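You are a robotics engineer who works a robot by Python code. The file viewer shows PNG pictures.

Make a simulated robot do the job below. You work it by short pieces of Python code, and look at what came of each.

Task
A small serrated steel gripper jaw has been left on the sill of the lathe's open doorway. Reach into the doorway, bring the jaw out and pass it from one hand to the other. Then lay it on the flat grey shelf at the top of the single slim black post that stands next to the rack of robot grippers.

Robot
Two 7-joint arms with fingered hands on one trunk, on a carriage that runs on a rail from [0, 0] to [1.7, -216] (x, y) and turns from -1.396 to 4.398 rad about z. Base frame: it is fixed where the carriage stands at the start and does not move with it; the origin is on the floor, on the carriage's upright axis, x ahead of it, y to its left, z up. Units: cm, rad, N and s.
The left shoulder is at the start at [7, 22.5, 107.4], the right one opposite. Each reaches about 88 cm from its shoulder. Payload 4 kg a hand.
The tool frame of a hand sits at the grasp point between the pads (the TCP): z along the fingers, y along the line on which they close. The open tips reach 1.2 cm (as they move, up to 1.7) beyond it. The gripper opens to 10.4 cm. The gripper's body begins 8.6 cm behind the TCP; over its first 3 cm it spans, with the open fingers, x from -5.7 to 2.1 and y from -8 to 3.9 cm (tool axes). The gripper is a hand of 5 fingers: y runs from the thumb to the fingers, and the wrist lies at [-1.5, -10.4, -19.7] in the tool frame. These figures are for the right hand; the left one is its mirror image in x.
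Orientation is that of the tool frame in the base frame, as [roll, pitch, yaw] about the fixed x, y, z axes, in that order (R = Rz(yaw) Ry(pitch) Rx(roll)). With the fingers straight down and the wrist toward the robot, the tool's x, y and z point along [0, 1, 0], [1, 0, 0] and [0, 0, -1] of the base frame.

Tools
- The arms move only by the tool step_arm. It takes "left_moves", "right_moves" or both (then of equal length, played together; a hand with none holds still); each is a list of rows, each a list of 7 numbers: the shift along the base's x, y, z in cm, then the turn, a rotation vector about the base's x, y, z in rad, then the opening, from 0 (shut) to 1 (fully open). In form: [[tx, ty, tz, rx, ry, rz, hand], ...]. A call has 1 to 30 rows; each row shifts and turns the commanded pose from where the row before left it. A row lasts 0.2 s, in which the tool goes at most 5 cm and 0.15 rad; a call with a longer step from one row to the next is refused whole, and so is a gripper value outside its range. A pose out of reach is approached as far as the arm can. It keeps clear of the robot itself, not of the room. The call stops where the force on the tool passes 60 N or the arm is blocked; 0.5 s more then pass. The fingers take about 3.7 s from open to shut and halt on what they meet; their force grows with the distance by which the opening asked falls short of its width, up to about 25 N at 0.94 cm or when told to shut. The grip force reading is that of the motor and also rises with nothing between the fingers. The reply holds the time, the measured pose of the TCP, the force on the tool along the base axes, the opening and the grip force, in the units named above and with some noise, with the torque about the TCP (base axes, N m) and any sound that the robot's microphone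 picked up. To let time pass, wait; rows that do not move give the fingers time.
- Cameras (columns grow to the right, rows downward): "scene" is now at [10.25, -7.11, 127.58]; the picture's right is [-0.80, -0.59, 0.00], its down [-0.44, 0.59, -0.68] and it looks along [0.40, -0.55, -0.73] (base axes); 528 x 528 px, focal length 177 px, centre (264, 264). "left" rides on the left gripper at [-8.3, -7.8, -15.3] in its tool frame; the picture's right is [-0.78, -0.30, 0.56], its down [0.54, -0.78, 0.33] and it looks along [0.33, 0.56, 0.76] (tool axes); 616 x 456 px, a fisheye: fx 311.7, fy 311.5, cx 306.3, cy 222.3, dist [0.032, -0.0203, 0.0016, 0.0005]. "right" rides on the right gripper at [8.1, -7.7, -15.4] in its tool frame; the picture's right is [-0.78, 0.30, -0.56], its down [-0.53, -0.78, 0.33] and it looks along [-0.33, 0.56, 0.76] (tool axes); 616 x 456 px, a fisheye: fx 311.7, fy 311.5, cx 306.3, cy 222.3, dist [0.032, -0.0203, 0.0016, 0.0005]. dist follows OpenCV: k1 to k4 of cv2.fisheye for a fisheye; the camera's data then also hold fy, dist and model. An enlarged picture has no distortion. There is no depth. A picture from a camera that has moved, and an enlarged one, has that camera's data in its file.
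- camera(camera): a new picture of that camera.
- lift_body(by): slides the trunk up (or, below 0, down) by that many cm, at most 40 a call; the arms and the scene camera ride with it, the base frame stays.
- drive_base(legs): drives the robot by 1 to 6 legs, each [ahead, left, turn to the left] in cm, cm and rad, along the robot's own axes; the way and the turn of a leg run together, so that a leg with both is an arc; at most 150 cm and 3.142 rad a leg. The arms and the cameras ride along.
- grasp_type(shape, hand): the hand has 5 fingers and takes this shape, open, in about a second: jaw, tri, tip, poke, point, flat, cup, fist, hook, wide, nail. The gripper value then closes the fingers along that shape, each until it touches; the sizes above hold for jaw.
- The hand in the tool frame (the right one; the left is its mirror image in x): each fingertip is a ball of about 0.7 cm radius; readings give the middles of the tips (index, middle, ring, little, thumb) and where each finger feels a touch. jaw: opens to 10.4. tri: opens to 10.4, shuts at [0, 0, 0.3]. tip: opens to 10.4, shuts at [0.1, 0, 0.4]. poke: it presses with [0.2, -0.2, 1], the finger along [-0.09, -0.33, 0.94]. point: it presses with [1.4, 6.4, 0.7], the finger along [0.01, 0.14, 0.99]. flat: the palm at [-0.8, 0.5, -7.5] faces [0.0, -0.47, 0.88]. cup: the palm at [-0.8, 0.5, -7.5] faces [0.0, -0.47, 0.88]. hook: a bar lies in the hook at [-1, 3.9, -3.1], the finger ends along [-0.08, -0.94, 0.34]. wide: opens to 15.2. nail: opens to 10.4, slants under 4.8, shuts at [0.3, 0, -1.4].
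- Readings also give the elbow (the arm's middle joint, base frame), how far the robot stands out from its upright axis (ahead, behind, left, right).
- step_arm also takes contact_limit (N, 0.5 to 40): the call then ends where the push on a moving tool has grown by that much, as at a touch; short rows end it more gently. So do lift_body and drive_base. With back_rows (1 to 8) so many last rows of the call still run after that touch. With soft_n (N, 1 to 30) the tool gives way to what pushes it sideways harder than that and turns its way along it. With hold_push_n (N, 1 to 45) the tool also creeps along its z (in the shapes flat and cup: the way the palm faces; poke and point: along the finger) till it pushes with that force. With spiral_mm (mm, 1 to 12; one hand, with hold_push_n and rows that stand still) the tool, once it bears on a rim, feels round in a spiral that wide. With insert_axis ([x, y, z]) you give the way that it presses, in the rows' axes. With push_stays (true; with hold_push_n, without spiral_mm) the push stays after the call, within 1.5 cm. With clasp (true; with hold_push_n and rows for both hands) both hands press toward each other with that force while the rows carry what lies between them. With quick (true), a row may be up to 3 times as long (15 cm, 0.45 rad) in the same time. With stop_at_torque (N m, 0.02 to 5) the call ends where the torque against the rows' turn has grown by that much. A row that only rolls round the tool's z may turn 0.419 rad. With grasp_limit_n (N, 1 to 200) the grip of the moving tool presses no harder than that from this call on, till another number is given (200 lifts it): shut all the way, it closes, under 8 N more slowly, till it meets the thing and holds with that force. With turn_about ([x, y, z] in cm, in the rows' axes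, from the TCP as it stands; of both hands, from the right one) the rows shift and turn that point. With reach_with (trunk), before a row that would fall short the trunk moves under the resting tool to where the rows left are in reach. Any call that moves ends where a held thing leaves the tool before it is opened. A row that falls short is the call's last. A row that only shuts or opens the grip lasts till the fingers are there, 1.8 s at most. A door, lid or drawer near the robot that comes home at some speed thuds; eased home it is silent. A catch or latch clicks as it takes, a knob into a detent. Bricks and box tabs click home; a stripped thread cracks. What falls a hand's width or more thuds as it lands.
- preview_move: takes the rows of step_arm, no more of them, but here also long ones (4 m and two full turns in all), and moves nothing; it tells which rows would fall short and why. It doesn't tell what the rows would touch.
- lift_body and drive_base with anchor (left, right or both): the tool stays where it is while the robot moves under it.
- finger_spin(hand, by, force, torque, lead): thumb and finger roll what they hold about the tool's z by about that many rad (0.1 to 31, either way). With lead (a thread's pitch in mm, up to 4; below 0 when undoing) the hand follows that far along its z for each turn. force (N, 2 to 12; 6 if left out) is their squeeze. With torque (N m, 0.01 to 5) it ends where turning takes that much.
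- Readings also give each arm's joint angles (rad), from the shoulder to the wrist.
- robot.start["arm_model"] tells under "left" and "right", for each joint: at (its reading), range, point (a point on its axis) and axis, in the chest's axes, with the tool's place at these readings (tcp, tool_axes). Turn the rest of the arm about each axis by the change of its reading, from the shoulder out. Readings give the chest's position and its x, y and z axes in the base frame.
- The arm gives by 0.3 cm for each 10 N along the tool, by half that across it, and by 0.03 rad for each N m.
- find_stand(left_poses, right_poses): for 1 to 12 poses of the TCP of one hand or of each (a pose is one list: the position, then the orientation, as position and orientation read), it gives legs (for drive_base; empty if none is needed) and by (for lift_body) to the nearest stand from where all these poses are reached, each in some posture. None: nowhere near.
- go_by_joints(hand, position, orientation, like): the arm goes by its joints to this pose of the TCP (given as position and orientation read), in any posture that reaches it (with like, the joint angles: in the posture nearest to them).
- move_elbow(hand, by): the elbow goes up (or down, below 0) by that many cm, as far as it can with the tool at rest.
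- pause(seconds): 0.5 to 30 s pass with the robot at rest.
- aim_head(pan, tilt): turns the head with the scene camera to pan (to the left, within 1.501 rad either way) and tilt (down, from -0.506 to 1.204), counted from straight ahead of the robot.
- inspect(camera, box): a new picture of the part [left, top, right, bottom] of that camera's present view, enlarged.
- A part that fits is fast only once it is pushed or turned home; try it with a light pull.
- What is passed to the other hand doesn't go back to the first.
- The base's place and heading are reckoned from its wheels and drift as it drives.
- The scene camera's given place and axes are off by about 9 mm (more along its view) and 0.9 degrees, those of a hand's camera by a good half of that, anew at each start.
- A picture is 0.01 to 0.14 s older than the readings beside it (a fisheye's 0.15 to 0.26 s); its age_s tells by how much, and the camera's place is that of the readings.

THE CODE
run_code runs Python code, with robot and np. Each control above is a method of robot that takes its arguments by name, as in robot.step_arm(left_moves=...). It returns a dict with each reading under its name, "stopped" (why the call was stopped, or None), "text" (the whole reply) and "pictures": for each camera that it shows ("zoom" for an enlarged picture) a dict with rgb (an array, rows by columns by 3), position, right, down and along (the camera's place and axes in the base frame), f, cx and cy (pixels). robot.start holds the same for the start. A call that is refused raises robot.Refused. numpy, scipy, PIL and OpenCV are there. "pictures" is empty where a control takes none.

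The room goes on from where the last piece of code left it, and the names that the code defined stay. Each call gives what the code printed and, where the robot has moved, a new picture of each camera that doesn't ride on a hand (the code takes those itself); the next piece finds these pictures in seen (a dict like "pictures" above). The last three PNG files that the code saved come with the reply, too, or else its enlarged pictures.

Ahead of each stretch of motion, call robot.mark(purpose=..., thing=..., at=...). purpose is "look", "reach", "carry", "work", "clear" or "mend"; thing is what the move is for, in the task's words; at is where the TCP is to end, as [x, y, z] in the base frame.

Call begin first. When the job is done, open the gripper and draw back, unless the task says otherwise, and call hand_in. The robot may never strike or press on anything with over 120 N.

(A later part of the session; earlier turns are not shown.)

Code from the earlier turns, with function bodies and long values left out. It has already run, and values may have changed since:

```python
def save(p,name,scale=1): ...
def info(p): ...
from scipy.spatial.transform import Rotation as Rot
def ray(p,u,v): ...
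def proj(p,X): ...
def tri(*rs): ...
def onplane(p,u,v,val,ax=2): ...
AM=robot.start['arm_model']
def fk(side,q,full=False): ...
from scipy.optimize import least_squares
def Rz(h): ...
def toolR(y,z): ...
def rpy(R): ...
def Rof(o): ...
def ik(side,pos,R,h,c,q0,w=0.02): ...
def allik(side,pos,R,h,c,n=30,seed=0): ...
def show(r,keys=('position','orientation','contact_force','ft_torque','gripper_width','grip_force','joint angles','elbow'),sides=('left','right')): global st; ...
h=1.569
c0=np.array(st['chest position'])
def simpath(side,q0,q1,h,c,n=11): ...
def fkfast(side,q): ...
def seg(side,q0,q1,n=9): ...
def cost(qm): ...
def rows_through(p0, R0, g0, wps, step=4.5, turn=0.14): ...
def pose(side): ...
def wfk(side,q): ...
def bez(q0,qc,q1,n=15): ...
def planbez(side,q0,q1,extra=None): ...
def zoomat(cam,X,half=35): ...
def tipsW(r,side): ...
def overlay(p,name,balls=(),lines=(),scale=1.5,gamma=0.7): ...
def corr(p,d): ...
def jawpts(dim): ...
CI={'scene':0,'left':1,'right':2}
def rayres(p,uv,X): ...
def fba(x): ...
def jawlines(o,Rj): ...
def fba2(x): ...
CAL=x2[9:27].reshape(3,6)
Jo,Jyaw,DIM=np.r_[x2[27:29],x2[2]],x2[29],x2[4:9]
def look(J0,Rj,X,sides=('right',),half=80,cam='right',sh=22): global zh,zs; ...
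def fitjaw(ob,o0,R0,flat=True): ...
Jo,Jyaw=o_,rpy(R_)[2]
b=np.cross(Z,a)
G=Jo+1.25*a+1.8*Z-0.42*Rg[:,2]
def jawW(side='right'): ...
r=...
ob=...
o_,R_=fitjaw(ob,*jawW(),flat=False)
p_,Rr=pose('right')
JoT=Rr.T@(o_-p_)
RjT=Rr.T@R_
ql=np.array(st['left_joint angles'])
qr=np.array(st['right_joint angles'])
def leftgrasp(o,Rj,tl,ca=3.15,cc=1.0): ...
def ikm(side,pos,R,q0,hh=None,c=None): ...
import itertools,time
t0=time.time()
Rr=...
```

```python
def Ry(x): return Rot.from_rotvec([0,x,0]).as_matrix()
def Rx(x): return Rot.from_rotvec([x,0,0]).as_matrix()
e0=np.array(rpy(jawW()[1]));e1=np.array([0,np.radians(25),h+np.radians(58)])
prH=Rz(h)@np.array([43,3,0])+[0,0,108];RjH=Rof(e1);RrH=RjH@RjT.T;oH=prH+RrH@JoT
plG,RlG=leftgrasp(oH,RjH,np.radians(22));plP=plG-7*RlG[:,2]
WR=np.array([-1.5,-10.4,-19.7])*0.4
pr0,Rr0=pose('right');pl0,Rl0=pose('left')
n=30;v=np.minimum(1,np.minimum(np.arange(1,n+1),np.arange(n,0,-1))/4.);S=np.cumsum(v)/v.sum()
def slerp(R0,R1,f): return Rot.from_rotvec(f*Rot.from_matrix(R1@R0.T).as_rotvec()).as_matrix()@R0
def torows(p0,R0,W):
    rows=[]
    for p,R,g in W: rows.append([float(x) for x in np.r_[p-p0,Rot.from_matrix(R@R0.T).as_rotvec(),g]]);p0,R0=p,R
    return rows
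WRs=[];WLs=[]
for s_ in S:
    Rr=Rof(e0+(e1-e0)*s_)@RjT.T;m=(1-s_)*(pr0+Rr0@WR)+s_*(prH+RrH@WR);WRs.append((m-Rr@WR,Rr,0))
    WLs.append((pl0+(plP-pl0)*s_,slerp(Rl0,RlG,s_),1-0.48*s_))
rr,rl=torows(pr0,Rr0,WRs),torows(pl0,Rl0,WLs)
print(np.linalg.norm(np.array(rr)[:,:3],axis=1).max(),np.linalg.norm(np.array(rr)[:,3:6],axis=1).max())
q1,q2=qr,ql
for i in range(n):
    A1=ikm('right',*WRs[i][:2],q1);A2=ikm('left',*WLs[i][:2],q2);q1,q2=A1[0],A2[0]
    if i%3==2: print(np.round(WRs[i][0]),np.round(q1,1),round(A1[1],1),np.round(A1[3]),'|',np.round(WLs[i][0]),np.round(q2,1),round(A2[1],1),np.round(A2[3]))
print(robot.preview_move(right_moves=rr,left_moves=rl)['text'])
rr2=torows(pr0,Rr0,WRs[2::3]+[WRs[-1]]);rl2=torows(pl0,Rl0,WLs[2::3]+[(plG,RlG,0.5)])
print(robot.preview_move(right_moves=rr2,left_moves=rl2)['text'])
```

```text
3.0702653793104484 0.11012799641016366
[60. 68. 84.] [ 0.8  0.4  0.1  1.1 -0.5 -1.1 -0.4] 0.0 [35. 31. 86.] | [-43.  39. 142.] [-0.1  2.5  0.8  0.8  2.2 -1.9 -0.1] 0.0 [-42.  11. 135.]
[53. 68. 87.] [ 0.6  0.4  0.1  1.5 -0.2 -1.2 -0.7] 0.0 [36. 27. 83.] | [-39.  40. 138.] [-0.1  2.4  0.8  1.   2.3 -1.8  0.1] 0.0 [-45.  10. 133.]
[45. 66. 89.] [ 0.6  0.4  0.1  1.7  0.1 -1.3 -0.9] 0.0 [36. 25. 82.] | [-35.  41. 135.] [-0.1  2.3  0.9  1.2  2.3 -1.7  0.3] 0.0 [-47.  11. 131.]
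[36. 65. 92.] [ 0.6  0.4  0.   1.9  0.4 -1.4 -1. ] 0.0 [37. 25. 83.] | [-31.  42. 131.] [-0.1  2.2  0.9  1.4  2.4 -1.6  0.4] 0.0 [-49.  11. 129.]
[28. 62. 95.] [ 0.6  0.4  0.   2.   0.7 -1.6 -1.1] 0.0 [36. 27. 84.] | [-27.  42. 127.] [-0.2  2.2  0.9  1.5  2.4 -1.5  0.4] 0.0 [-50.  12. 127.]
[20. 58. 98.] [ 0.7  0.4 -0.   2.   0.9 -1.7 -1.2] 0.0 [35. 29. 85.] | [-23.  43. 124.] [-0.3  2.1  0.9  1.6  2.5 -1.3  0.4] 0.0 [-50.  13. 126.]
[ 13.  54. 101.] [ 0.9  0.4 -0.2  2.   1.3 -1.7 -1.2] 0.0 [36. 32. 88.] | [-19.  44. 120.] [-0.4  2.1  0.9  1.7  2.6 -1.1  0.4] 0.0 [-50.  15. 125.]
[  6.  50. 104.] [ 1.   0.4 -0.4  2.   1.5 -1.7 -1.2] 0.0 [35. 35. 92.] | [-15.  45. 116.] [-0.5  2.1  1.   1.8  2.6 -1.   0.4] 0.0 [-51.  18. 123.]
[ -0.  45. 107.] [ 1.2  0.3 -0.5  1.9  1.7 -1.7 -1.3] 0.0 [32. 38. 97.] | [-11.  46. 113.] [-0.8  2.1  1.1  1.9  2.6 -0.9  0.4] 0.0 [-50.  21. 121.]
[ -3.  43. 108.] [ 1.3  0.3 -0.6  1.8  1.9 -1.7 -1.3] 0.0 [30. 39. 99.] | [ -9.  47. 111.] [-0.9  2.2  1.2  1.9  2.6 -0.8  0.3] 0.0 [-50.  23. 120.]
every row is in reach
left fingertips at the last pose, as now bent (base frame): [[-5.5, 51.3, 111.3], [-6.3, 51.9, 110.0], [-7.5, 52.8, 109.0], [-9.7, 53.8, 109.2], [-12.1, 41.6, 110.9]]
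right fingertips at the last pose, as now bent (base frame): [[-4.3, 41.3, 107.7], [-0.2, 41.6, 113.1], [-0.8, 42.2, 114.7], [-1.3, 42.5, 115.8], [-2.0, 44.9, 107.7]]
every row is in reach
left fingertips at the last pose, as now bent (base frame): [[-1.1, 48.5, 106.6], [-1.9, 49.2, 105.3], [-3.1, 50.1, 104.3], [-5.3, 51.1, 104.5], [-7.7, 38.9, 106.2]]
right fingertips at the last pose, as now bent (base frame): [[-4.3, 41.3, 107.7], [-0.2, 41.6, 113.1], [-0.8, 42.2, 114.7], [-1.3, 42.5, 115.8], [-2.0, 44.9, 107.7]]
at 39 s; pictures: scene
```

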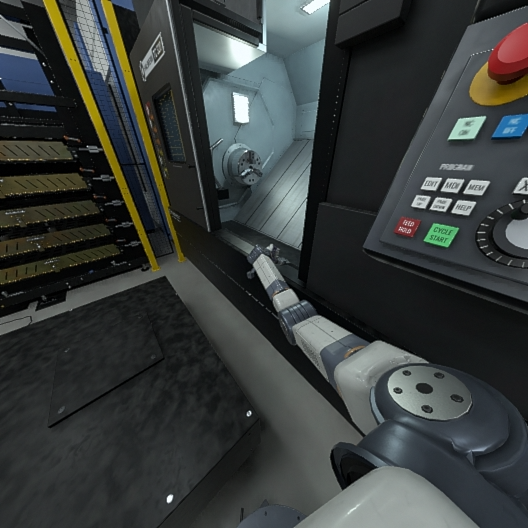

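```python
robot.mark(purpose='carry',thing='gripper jaw, out of the doorway to the other hand',at=prH.tolist())
r=robot.grasp_type(shape='tip',hand='left')
r=robot.step_arm(right_moves=rr[:16],left_moves=rl[:16]);show(r)
if r['stopped'] is None and r['left_elbow'][2]>120 and r['right_gripper_width']>2.3:
    r=robot.step_arm(right_moves=rr[16:],left_moves=rl[16:]);show(r)
    r=robot.aim_head(pan=0.05,tilt=0.55);show(r)
    look(*jawW(),pose('right')[0],sides=('right','left'),sh=55)
    L10,zl10=zoomat('left',pose('right')[0],90);T=np.vstack([tipsW(st,s_)[[0,4]] for s_ in('right','left')])
    overlay(corr(zl10,CAL[1]),'o3.png',[(x,0.7) for x in T],lines=jawlines(*jawW()))
```

```text
stopped: None t 43.7
left {'position': [-26.02, 42.82, 126.15], 'orientation': [-3.073, 0.439, 2.874], 'contact_force': [0.0, -0.3, 0.1], 'ft_torque': [0.02, -0.03, 0.01], 'gripper_width': 7.76, 'grip_force': 0.1, 'joint angles': [-0.166, 2.175, 0.817, 1.567, 2.496, -1.398, 0.396], 'elbow': [-49.86, 11.69, 127.52]}
right {'position': [25.49, 60.75, 96.18], 'orientation': [-3.121, 0.839, -1.868], 'contact_force': [0.1, 0.4, -4.3], 'ft_torque': [-0.01, 0.03, 0.0], 'gripper_width': 2.58, 'grip_force': 25.3, 'joint angles': [0.653, 0.372, 0.017, 2.018, 0.754, -1.635, -1.173], 'elbow': [35.03, 28.15, 83.69]}
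{'right_touch': [[-0.12, 1.74, 0.38], None, None, None, [-0.12, -1.63, 0.37]], "left joints allow a turn about the tool's z of": [1.745, -1.396], "right joints allow a turn about the tool's z of": [1.047, -3.491], 'trunk travel left (down, up)': [-57.0, 37.0], 'robot x, y, heading': [0.18, -0.0, 1.567], 'stands out': [62.9, 238.1, 57.3, 41.4], 'chest position': [0.12, 0.12, 107.47], 'head pan, tilt': [-0.7, 0.55]}
stopped: None t 47.2
left {'position': [-9.16, 46.66, 110.96], 'orientation': [-3.142, 0.821, 2.587], 'contact_force': [-0.7, 0.1, 0.3], 'ft_torque': [0.01, -0.01, 0.0], 'gripper_width': 5.48, 'grip_force': 0.1, 'joint angles': [-0.792, 2.173, 1.068, 1.874, 2.644, -0.785, 0.281], 'elbow': [-49.61, 22.49, 121.43]}
right {'position': [-2.94, 43.09, 108.07], 'orientation': [-3.118, 0.688, -0.498], 'contact_force': [0.4, 1.2, -2.4], 'ft_torque': [0.02, -0.04, 0.02], 'gripper_width': 2.58, 'grip_force': 25.4, 'joint angles': [1.243, 0.229, -0.546, 1.805, 1.836, -1.733, -1.304], 'elbow': [29.09, 39.12, 98.2]}
{'right_touch': [[-0.12, 1.76, 0.43], None, None, None, [-0.13, -1.66, 0.3]], "left joints allow a turn about the tool's z of": [0.524, -1.571], "right joints allow a turn about the tool's z of": [2.618, -2.094], 'trunk travel left (down, up)': [-57.0, 37.0], 'robot x, y, heading': [0.18, -0.0, 1.567], 'stands out': [54.5, 238.1, 57.3, 36.1], 'chest position': [0.04, 0.07, 107.43], 'head pan, tilt': [-0.7, 0.55]}
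stopped: None t 48.7
left {'position': [-9.17, 46.69, 110.96], 'orientation': [-3.142, 0.821, 2.587], 'contact_force': [-0.3, 0.8, -0.4], 'ft_torque': [-0.01, -0.03, 0.01], 'gripper_width': 5.48, 'grip_force': 0.0, 'joint angles': [-0.792, 2.175, 1.068, 1.873, 2.644, -0.785, 0.279], 'elbow': [-49.61, 22.49, 121.43]}
right {'position': [-2.93, 43.09, 108.06], 'orientation': [-3.118, 0.688, -0.499], 'contact_force': [-0.1, -0.4, -2.4], 'ft_torque': [0.02, -0.03, 0.01], 'gripper_width': 2.66, 'grip_force': 24.9, 'joint angles': [1.243, 0.229, -0.546, 1.805, 1.836, -1.731, -1.302], 'elbow': [29.09, 39.12, 98.2]}
{'right_touch': [[0.25, 1.98, 0.36], None, None, None, [-0.18, -1.55, 0.24]], 'trunk travel left (down, up)': [-57.0, 37.0], 'robot x, y, heading': [0.18, -0.0, 1.567], 'stands out': [54.5, 238.1, 57.3, 36.1], 'chest position': [0.04, 0.07, 107.43], 'head pan, tilt': [0.049, 0.55]}
tips in jaw frame [[ 0.908  2.119  1.542]
 [ 1.121 -2.054  2.346]
 [ 5.919 -3.088  7.406]
 [ 5.976  3.733  7.357]]
at 49 s; pictures: scene, o1.png, o2.png, o3.png
```

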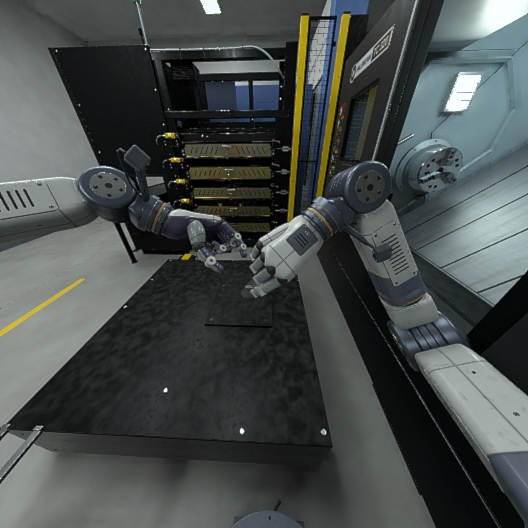

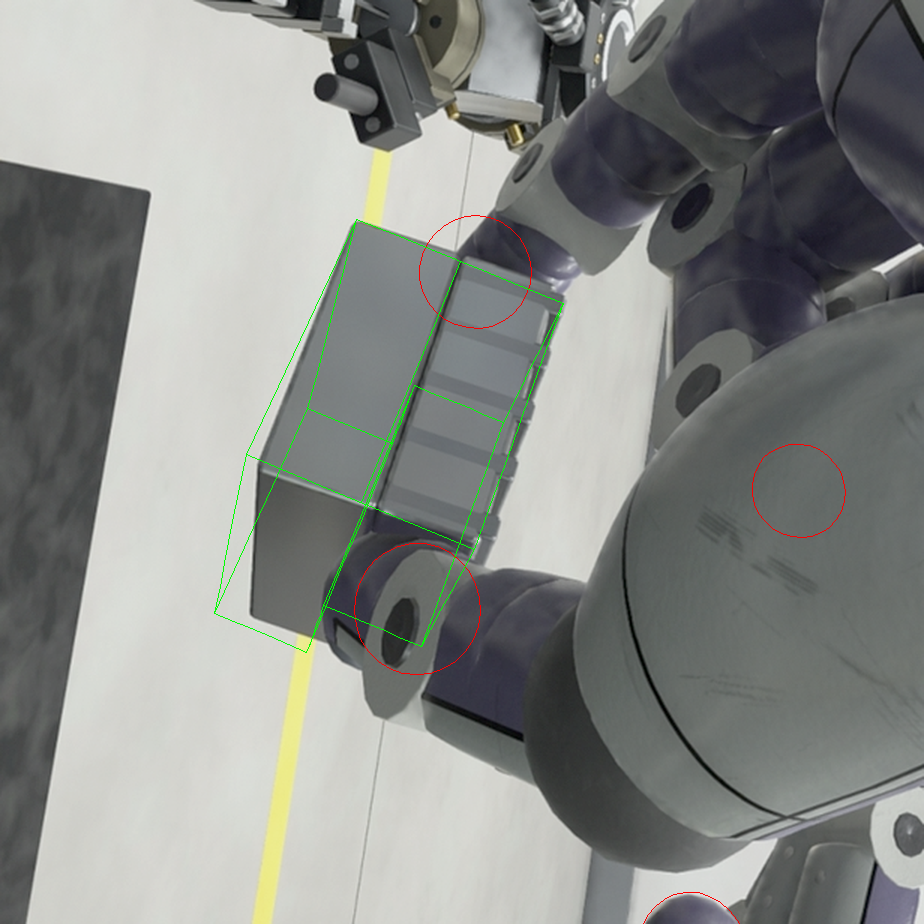

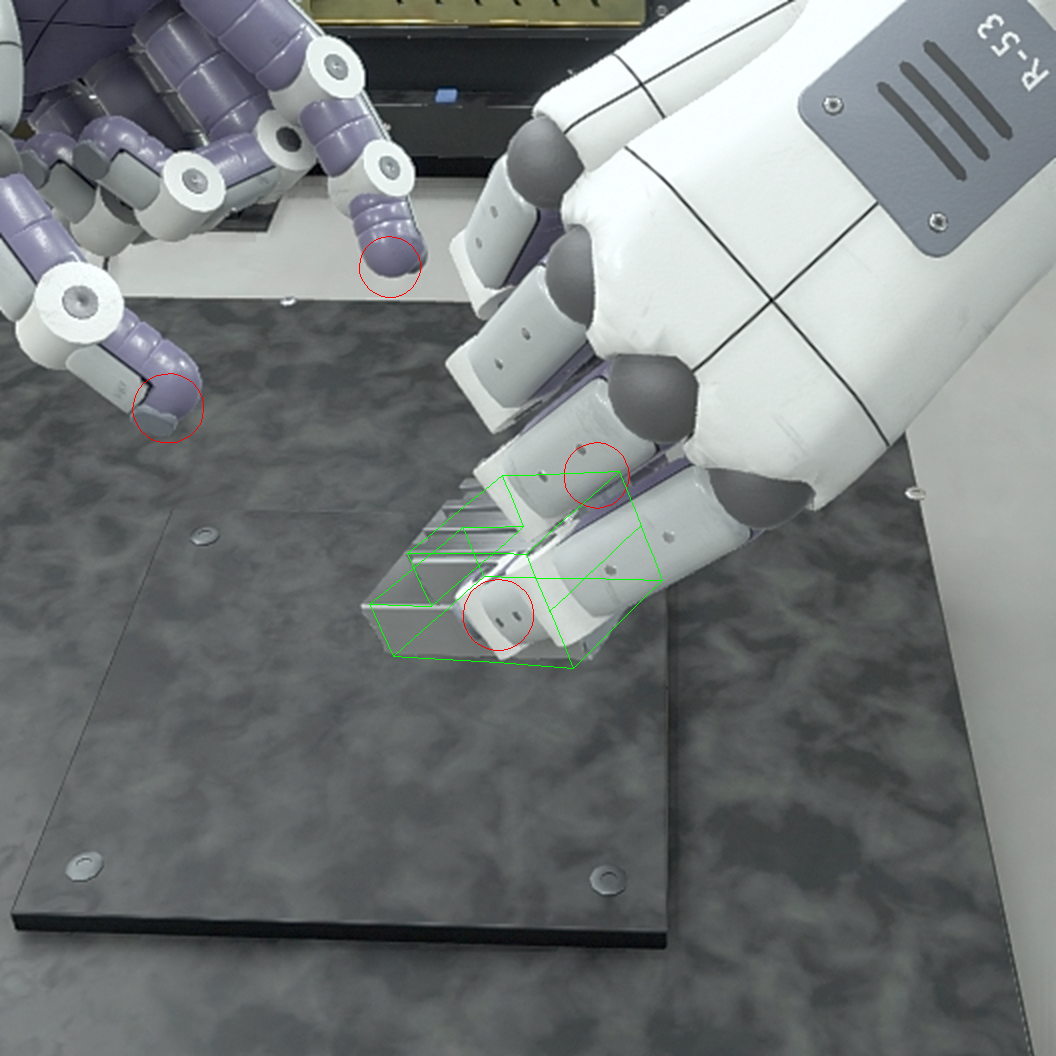

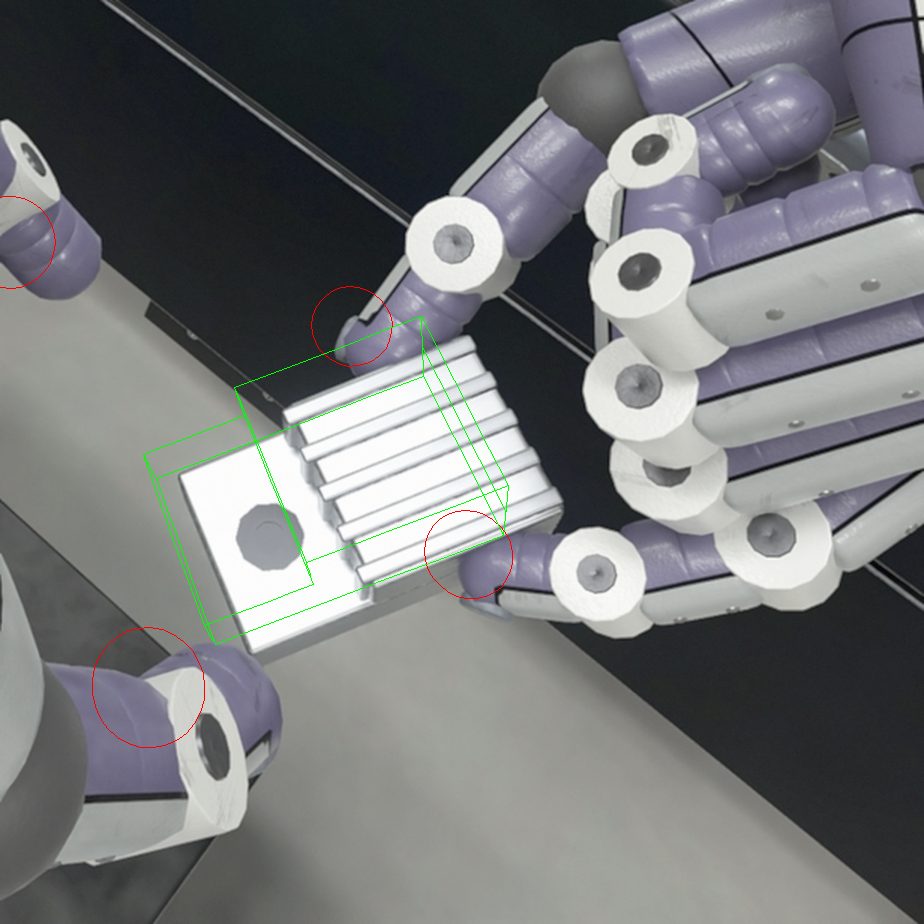

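```python
ob=[('right',zh,1.5,dict(A=(258,461),B=(358,220),C=(374,508),D=(467,256),M=(250,615),E=(565,298),K=(483,558))),
('scene',zs,2,dict(I=(361,605),N=(390,657),F=(405,552),B=(582,664))),
('left',zl10,1.5,dict(H=(179,477),I=(252,653),G=(283,411),F=(363,584),K=(470,335),E=(562,500)))]
TL=tipsW(st,'left');print(st['left_fingertips'])
fx=[('left',zl10,1.5,TL[0],(57,256),0.1),('left',zl10,1.5,TL[4],(222,708),0.15),('scene',zs,2,TL[0],(393,248),0.1),('scene',zs,2,TL[4],(168,393),0.15)]
o0,R0_=jawW();CAL0=CAL.copy()
def f3(x):
    JP=jawpts(DIM);Rj=Rot.from_rotvec(x[3:6]).as_matrix()@R0_;cal=x[6:].reshape(3,6);out=[]
    for cam,p,s_,d in ob:
        pc=corr(p,cal[CI[cam]])
        for k,uv in d.items(): out.append(rayres(pc,np.array(uv)/s_,x[:3]+Rj@JP[k])/0.07)
    for cam,p,s_,X,uv,sig in fx: out.append(rayres(corr(p,cal[CI[cam]]),np.array(uv)/s_,X)/sig)
    out+=[(cal[0]-CAL0[0])/np.array([.3,.3,.5,.004,.004,.004]),(cal[1])/np.array([.5,.5,.5,.006,.006,.006]),(cal[2]-CAL0[2])/np.array([.1,.1,.3,.002,.002,.002])]
    return np.concatenate(out)
s3=least_squares(f3,np.r_[o0,0,0,0,CAL0.ravel()]);CAL=s3.x[6:].reshape(3,6);oH=s3.x[:3];RjH=Rot.from_rotvec(s3.x[3:6]).as_matrix()@R0_
print(CAL,oH,o0,np.degrees(rpy(RjH)),2*s3.cost,len(s3.fun));print((tipsW(st,'right')[[0,4]]-oH)@RjH)
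p_,Rr=pose('right');JoT=Rr.T@(oH-p_);RjT=Rr.T@RjH
overlay(corr(zl10,CAL[1]),'o3.png',[(x,0.7) for x in T],lines=jawlines(*jawW()))
plG,RlG=leftgrasp(oH,RjH,np.radians(24),ca=3.2,cc=0.95);print(plG,rpy(RlG))
```

```text
[[-0.07, 3.33, 0.41], [0.87, -0.35, -4.66], [2.46, -0.76, -5.47], [3.72, -0.84, -6.2], [0.03, -3.49, 0.34]]
[[-0.482 -0.287  1.29  -0.019 -0.004  0.012]
 [-0.773 -0.163  0.344  0.    -0.001 -0.001]
 [-0.039 -0.137 -0.394  0.001 -0.002 -0.001]] [ -1.704  42.173 106.45 ] [ -1.638  42.154 106.522] [ -0.642  22.905 150.295] 26.32866246072338 81
[[ 0.959  2.004  1.623]
 [ 1.021 -2.202  2.27 ]]
[ -4.814  43.931 106.319] [3.126494057553075, 0.818617245975537, 2.616470136731292]
at 49 s; pictures: o3.png
```

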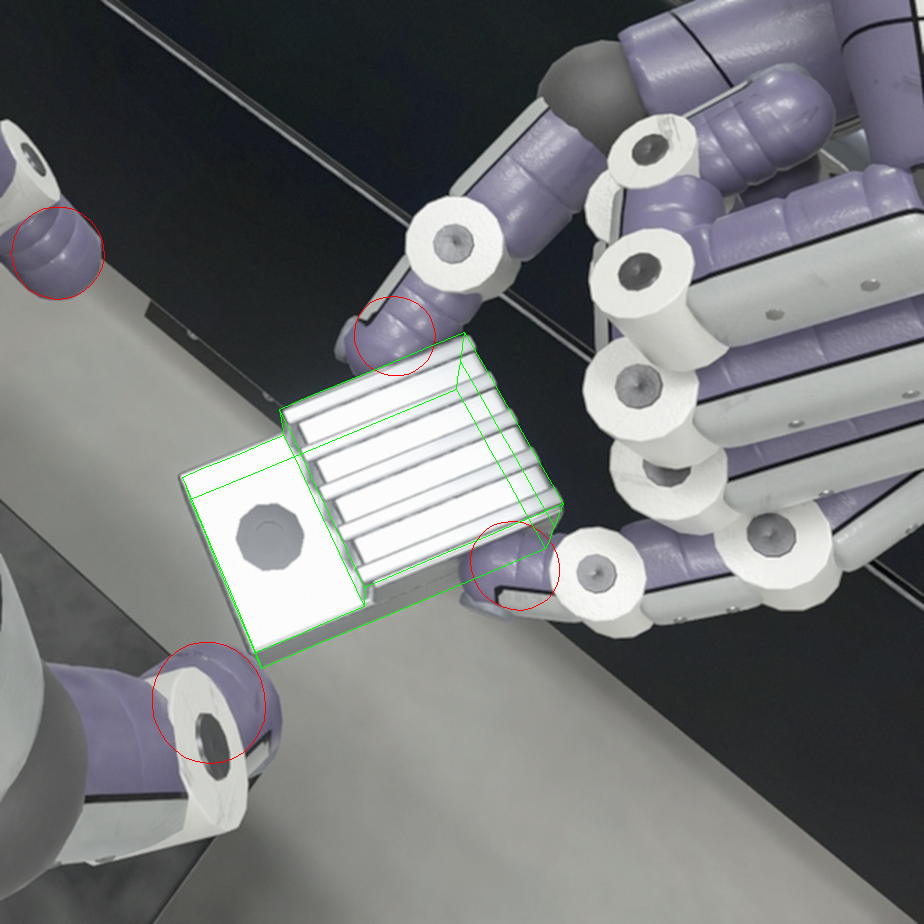

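```python
plG,RlG=leftgrasp(oH,RjH,np.radians(24),ca=3.1,cc=1.05)
robot.mark(purpose='reach',thing='gripper jaw in the right hand, with the left hand',at=plG.tolist())
rows=rows_through(*pose('left'),0.52,[(plG-3*RlG[:,2],RlG,0.5),(plG,RlG,0.46)],step=1.5)+[[0,0,0,0,0,0,0.46]]
r=robot.step_arm(left_moves=rows,contact_limit=5);show(r)
def look3():
    global zl
    look(*jawW(HOLD),pose('right')[0]*0.5+pose('left')[0]*0.5,sides=('right','left'),sh=35)
    _,zl=zoomat('left',pose('left')[0],85);T=np.vstack([tipsW(st,s_)[[0,4]] for s_ in('right','left')])
    overlay(corr(zl,CAL[1]),'o3.png',[(x,0.7) for x in T],lines=jawlines(*jawW(HOLD)))
HOLD='right';look3()
```

```text
stopped: None t 51.9
left {'position': [-4.67, 43.89, 106.52], 'orientation': [3.131, 0.817, 2.614], 'contact_force': [0.0, 0.0, -0.2], 'ft_torque': [-0.05, 0.01, 0.01], 'gripper_width': 4.8, 'grip_force': 0.0, 'joint angles': [-0.773, 2.215, 0.979, 2.07, 2.541, -0.527, 0.405], 'elbow': [-48.89, 23.04, 121.94]}
right {'position': [-2.93, 43.09, 108.06], 'orientation': [-3.118, 0.688, -0.499], 'contact_force': [-0.6, 0.5, -2.6], 'ft_torque': [-0.01, -0.03, 0.01], 'gripper_width': 2.58, 'grip_force': 25.5, 'joint angles': [1.243, 0.229, -0.546, 1.805, 1.836, -1.731, -1.302], 'elbow': [29.09, 39.12, 98.2]}
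{'right_touch': [[-0.01, 1.84, 0.33], None, None, None, [0.17, -1.57, 0.28]], "left joints allow a turn about the tool's z of": [0.524, -1.571], 'trunk travel left (down, up)': [-57.0, 37.0], 'robot x, y, heading': [0.18, -0.0, 1.567], 'stands out': [51.5, 238.1, 56.3, 36.1], 'chest position': [0.04, 0.07, 107.43], 'head pan, tilt': [0.051, 0.55]}
tips in jaw frame [[ 1.102  1.935  1.854]
 [ 0.97  -2.316  1.744]
 [ 2.989 -3.125  0.969]
 [ 3.061  3.204  1.156]]
at 52 s; pictures: scene, o1.png, o2.png, o3.png
```

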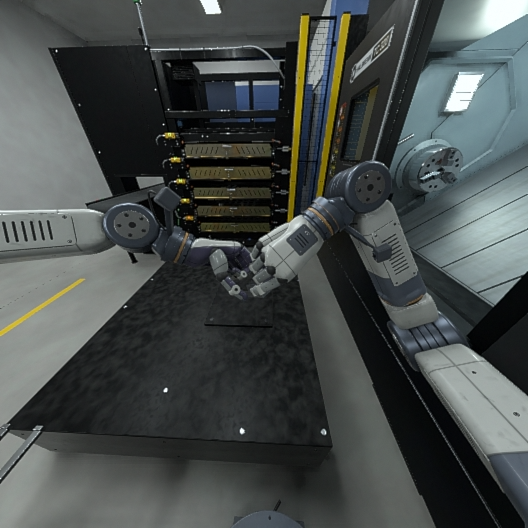

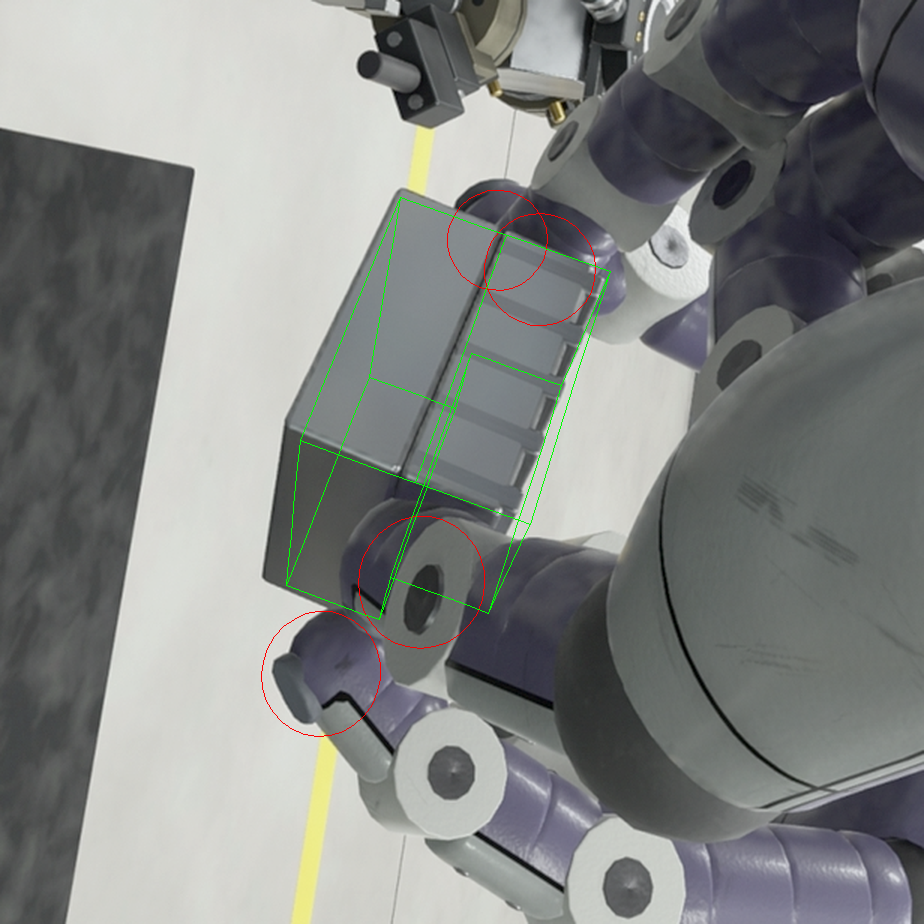

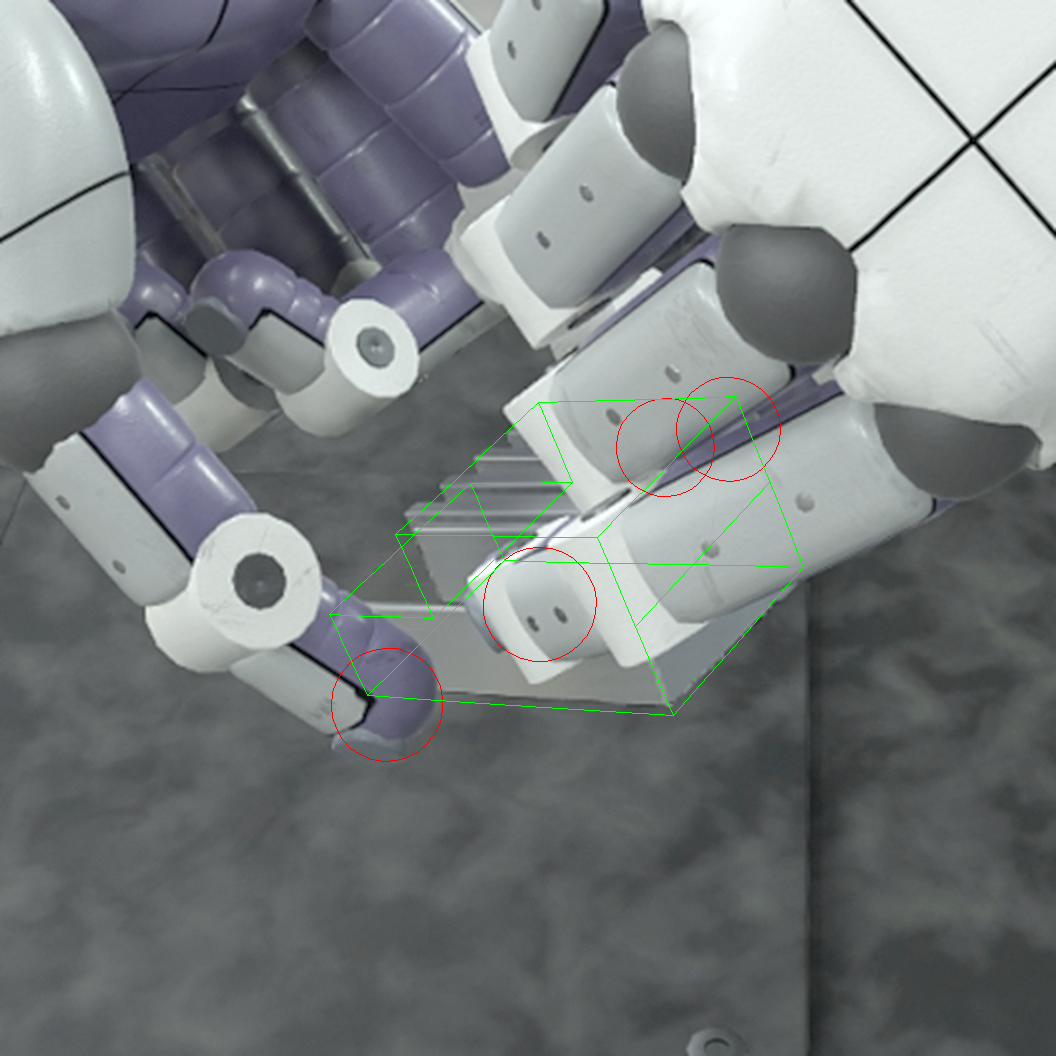

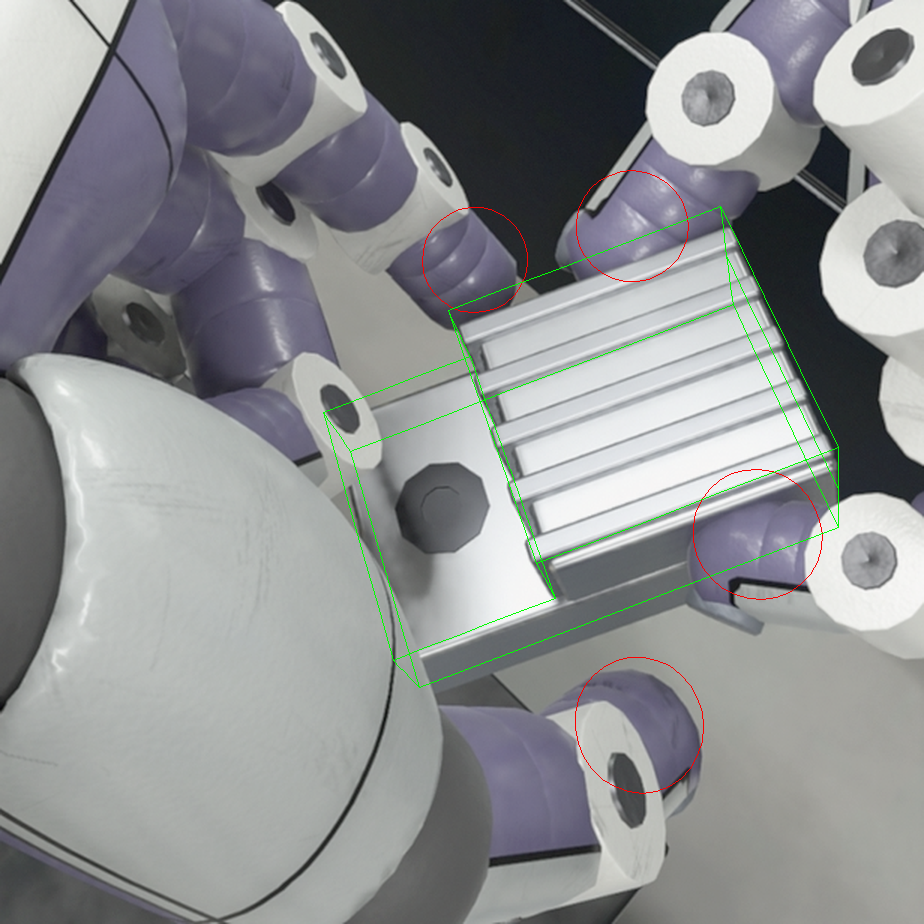

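```python
r=robot.step_arm(left_moves=[[0,0,0,0,0,0,0]]*2);show(r);print(r['left_fingertips'])
look3()
for s_ in('left','right'):
    p_,R_=pose(s_);print(s_,[None if x_ is None else np.round((p_+R_@np.array(x_)-oH)@RjH,2) for x_ in r.get(s_+'_touch',[])])
```

```text
stopped: None t 53.9
left {'position': [-4.69, 43.92, 106.5], 'orientation': [3.133, 0.817, 2.618], 'contact_force': [0.1, 1.3, 0.0], 'ft_torque': [-0.02, 0.04, 0.07], 'gripper_width': 2.6, 'grip_force': 24.9, 'joint angles': [-0.771, 2.217, 0.977, 2.07, 2.541, -0.527, 0.407], 'elbow': [-48.69, 22.91, 122.1]}
right {'position': [-2.92, 43.07, 108.09], 'orientation': [-3.117, 0.688, -0.501], 'contact_force': [-0.1, -1.1, -1.1], 'ft_torque': [-0.02, -0.01, -0.04], 'gripper_width': 2.55, 'grip_force': 25.1, 'joint angles': [1.244, 0.23, -0.546, 1.806, 1.836, -1.731, -1.302], 'elbow': [29.47, 39.06, 98.38]}
{'left_mean force': [-0.04, 0.54, 0.04], 'left_touch': [[-0.11, 1.8, 0.43], None, None, None, [-0.1, -1.63, 0.32]], 'right_mean force': [-0.05, -0.45, -2.2], 'right_touch': [[0.0, 1.83, 0.35], None, None, None, [0.12, -1.55, 0.32]], "left joints allow a turn about the tool's z of": [0.524, -1.571], 'trunk travel left (down, up)': [-57.0, 37.0], 'robot x, y, heading': [0.18, -0.0, 1.567], 'stands out': [51.5, 238.1, 56.3, 36.2], 'chest position': [0.04, 0.07, 107.43], 'head pan, tilt': [0.051, 0.55]}
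[[-0.27, 2.25, 0.37], [0.97, -0.44, -5.53], [2.51, -0.7, -6.34], [3.59, -0.73, -6.86], [-0.08, -2.15, 0.32]]
tips in jaw frame [[ 1.102  1.935  1.854]
 [ 0.921 -2.325  1.736]
 [ 2.802 -2.309  1.131]
 [ 2.99   2.092  1.122]]
left [array([ 2.89, -1.85,  1.03]), None, None, None, array([2.95, 1.58, 1.15])]
right [array([1.06, 1.63, 1.92]), None, None, None, array([ 0.96, -1.75,  1.85])]
at 54 s; pictures: scene, o1.png, o2.png, o3.png
```

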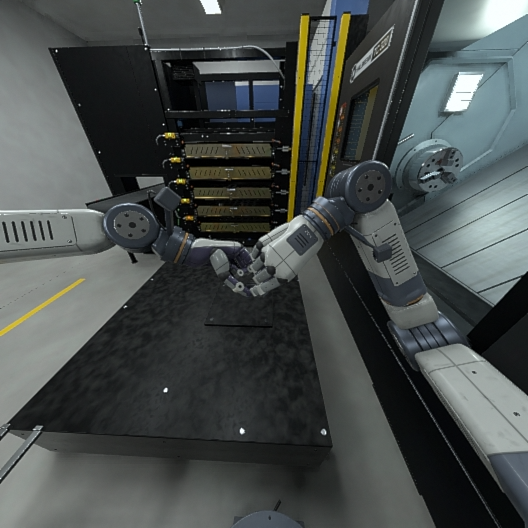

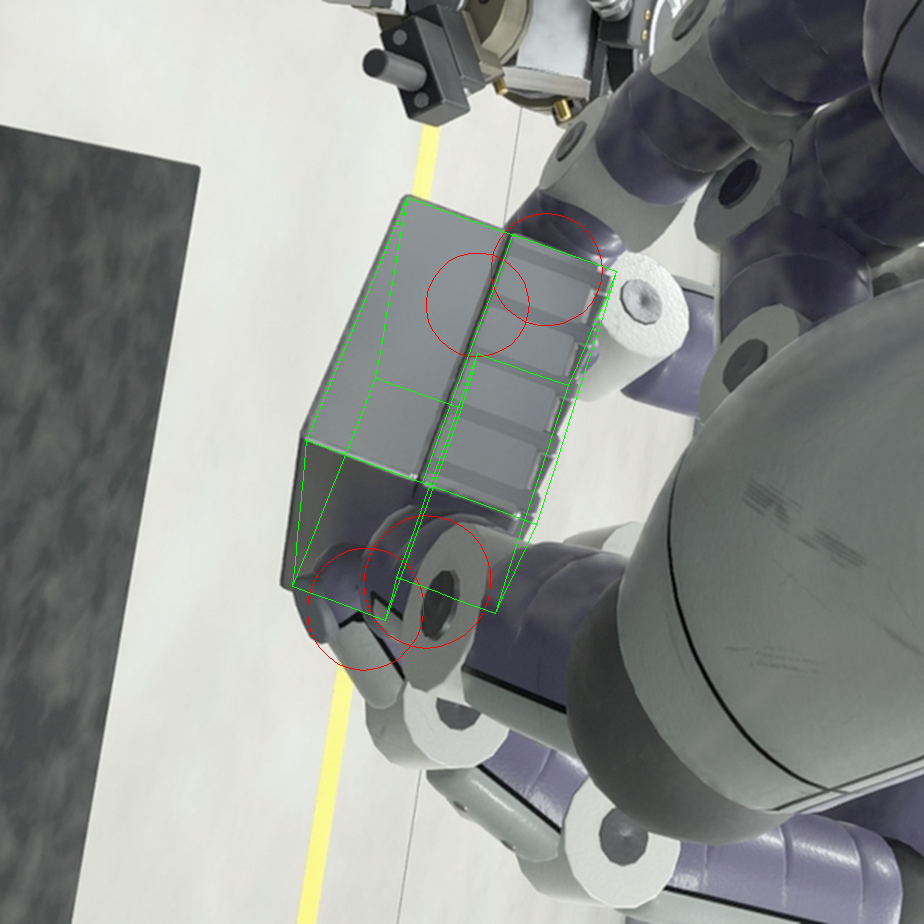

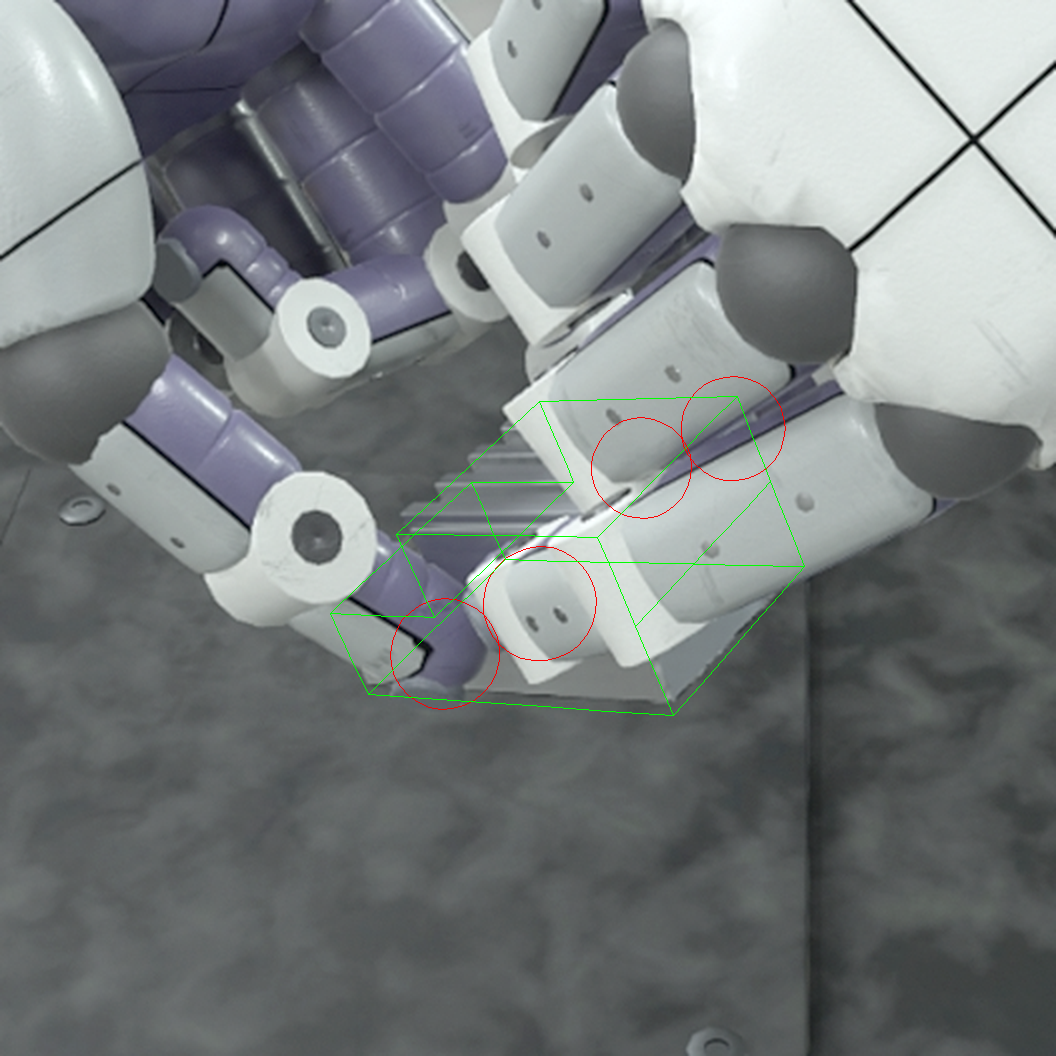

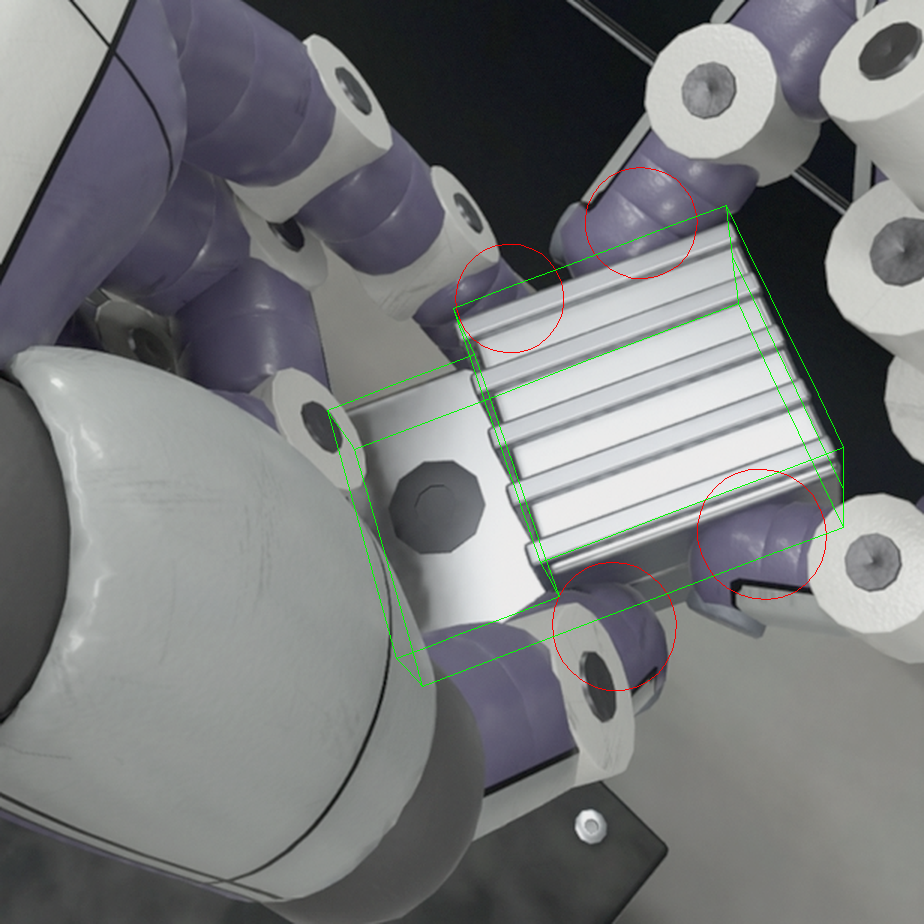

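```python
o_,Rj_=jawW('right');p_,R_=pose('left');JoT=R_.T@(o_-p_);RjT=R_.T@Rj_;HOLD='left'
pr0,Rr0=pose('right');back=-(Rr0[:,2]+Rj_[:,0]);back/=np.linalg.norm(back)
robot.mark(purpose='clear',thing='gripper jaw, now in the left hand',at=(pr0+back*7).tolist())
r=robot.step_arm(right_moves=[[0,0,0,0,0,0,0.48]]+[list(back*d_)+[0,0,0,0.48] for d_ in(0.5,1.5,2.5,2.5)]);show(r)
_,zl=zoomat('left',pose('left')[0],85);_,zs=zoomat('scene',pose('left')[0],35);_,zh=zoomat('right',pose('left')[0],65)
for z_,c_,n_,s_ in((zh,2,'o1.png',1.5),(zs,0,'o2.png',2),(zl,1,'o3.png',1.5)): overlay(corr(z_,CAL[c_]),n_,lines=jawlines(*jawW('left')),scale=s_)
```

```text
stopped: None t 56.4
left {'position': [-4.73, 43.94, 106.52], 'orientation': [3.133, 0.817, 2.616], 'contact_force': [-0.7, 0.3, -0.3], 'ft_torque': [0.01, 0.04, -0.02], 'gripper_width': 2.56, 'grip_force': 24.7, 'joint angles': [-0.775, 2.217, 0.977, 2.072, 2.539, -0.525, 0.405], 'elbow': [-48.78, 22.89, 122.5]}
right {'position': [2.01, 40.19, 112.23], 'orientation': [-3.119, 0.687, -0.501], 'contact_force': [0.2, -0.6, -0.2], 'ft_torque': [-0.03, 0.0, 0.03], 'gripper_width': 5.02, 'grip_force': 0.1, 'joint angles': [1.328, 0.353, -0.494, 1.868, 2.012, -1.74, -1.222], 'elbow': [33.42, 38.64, 101.54]}
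{'left_touch': [[-0.2, 1.73, 0.37], None, None, None, [-0.18, -1.59, 0.26]], "right joints allow a turn about the tool's z of": [3.665, -2.094], 'trunk travel left (down, up)': [-57.0, 37.0], 'robot x, y, heading': [0.18, -0.0, 1.567], 'stands out': [51.6, 238.1, 56.4, 40.6], 'chest position': [0.03, 0.08, 107.46], 'head pan, tilt': [0.051, 0.55]}
at 56 s; pictures: scene, o1.png, o2.png, o3.png
```

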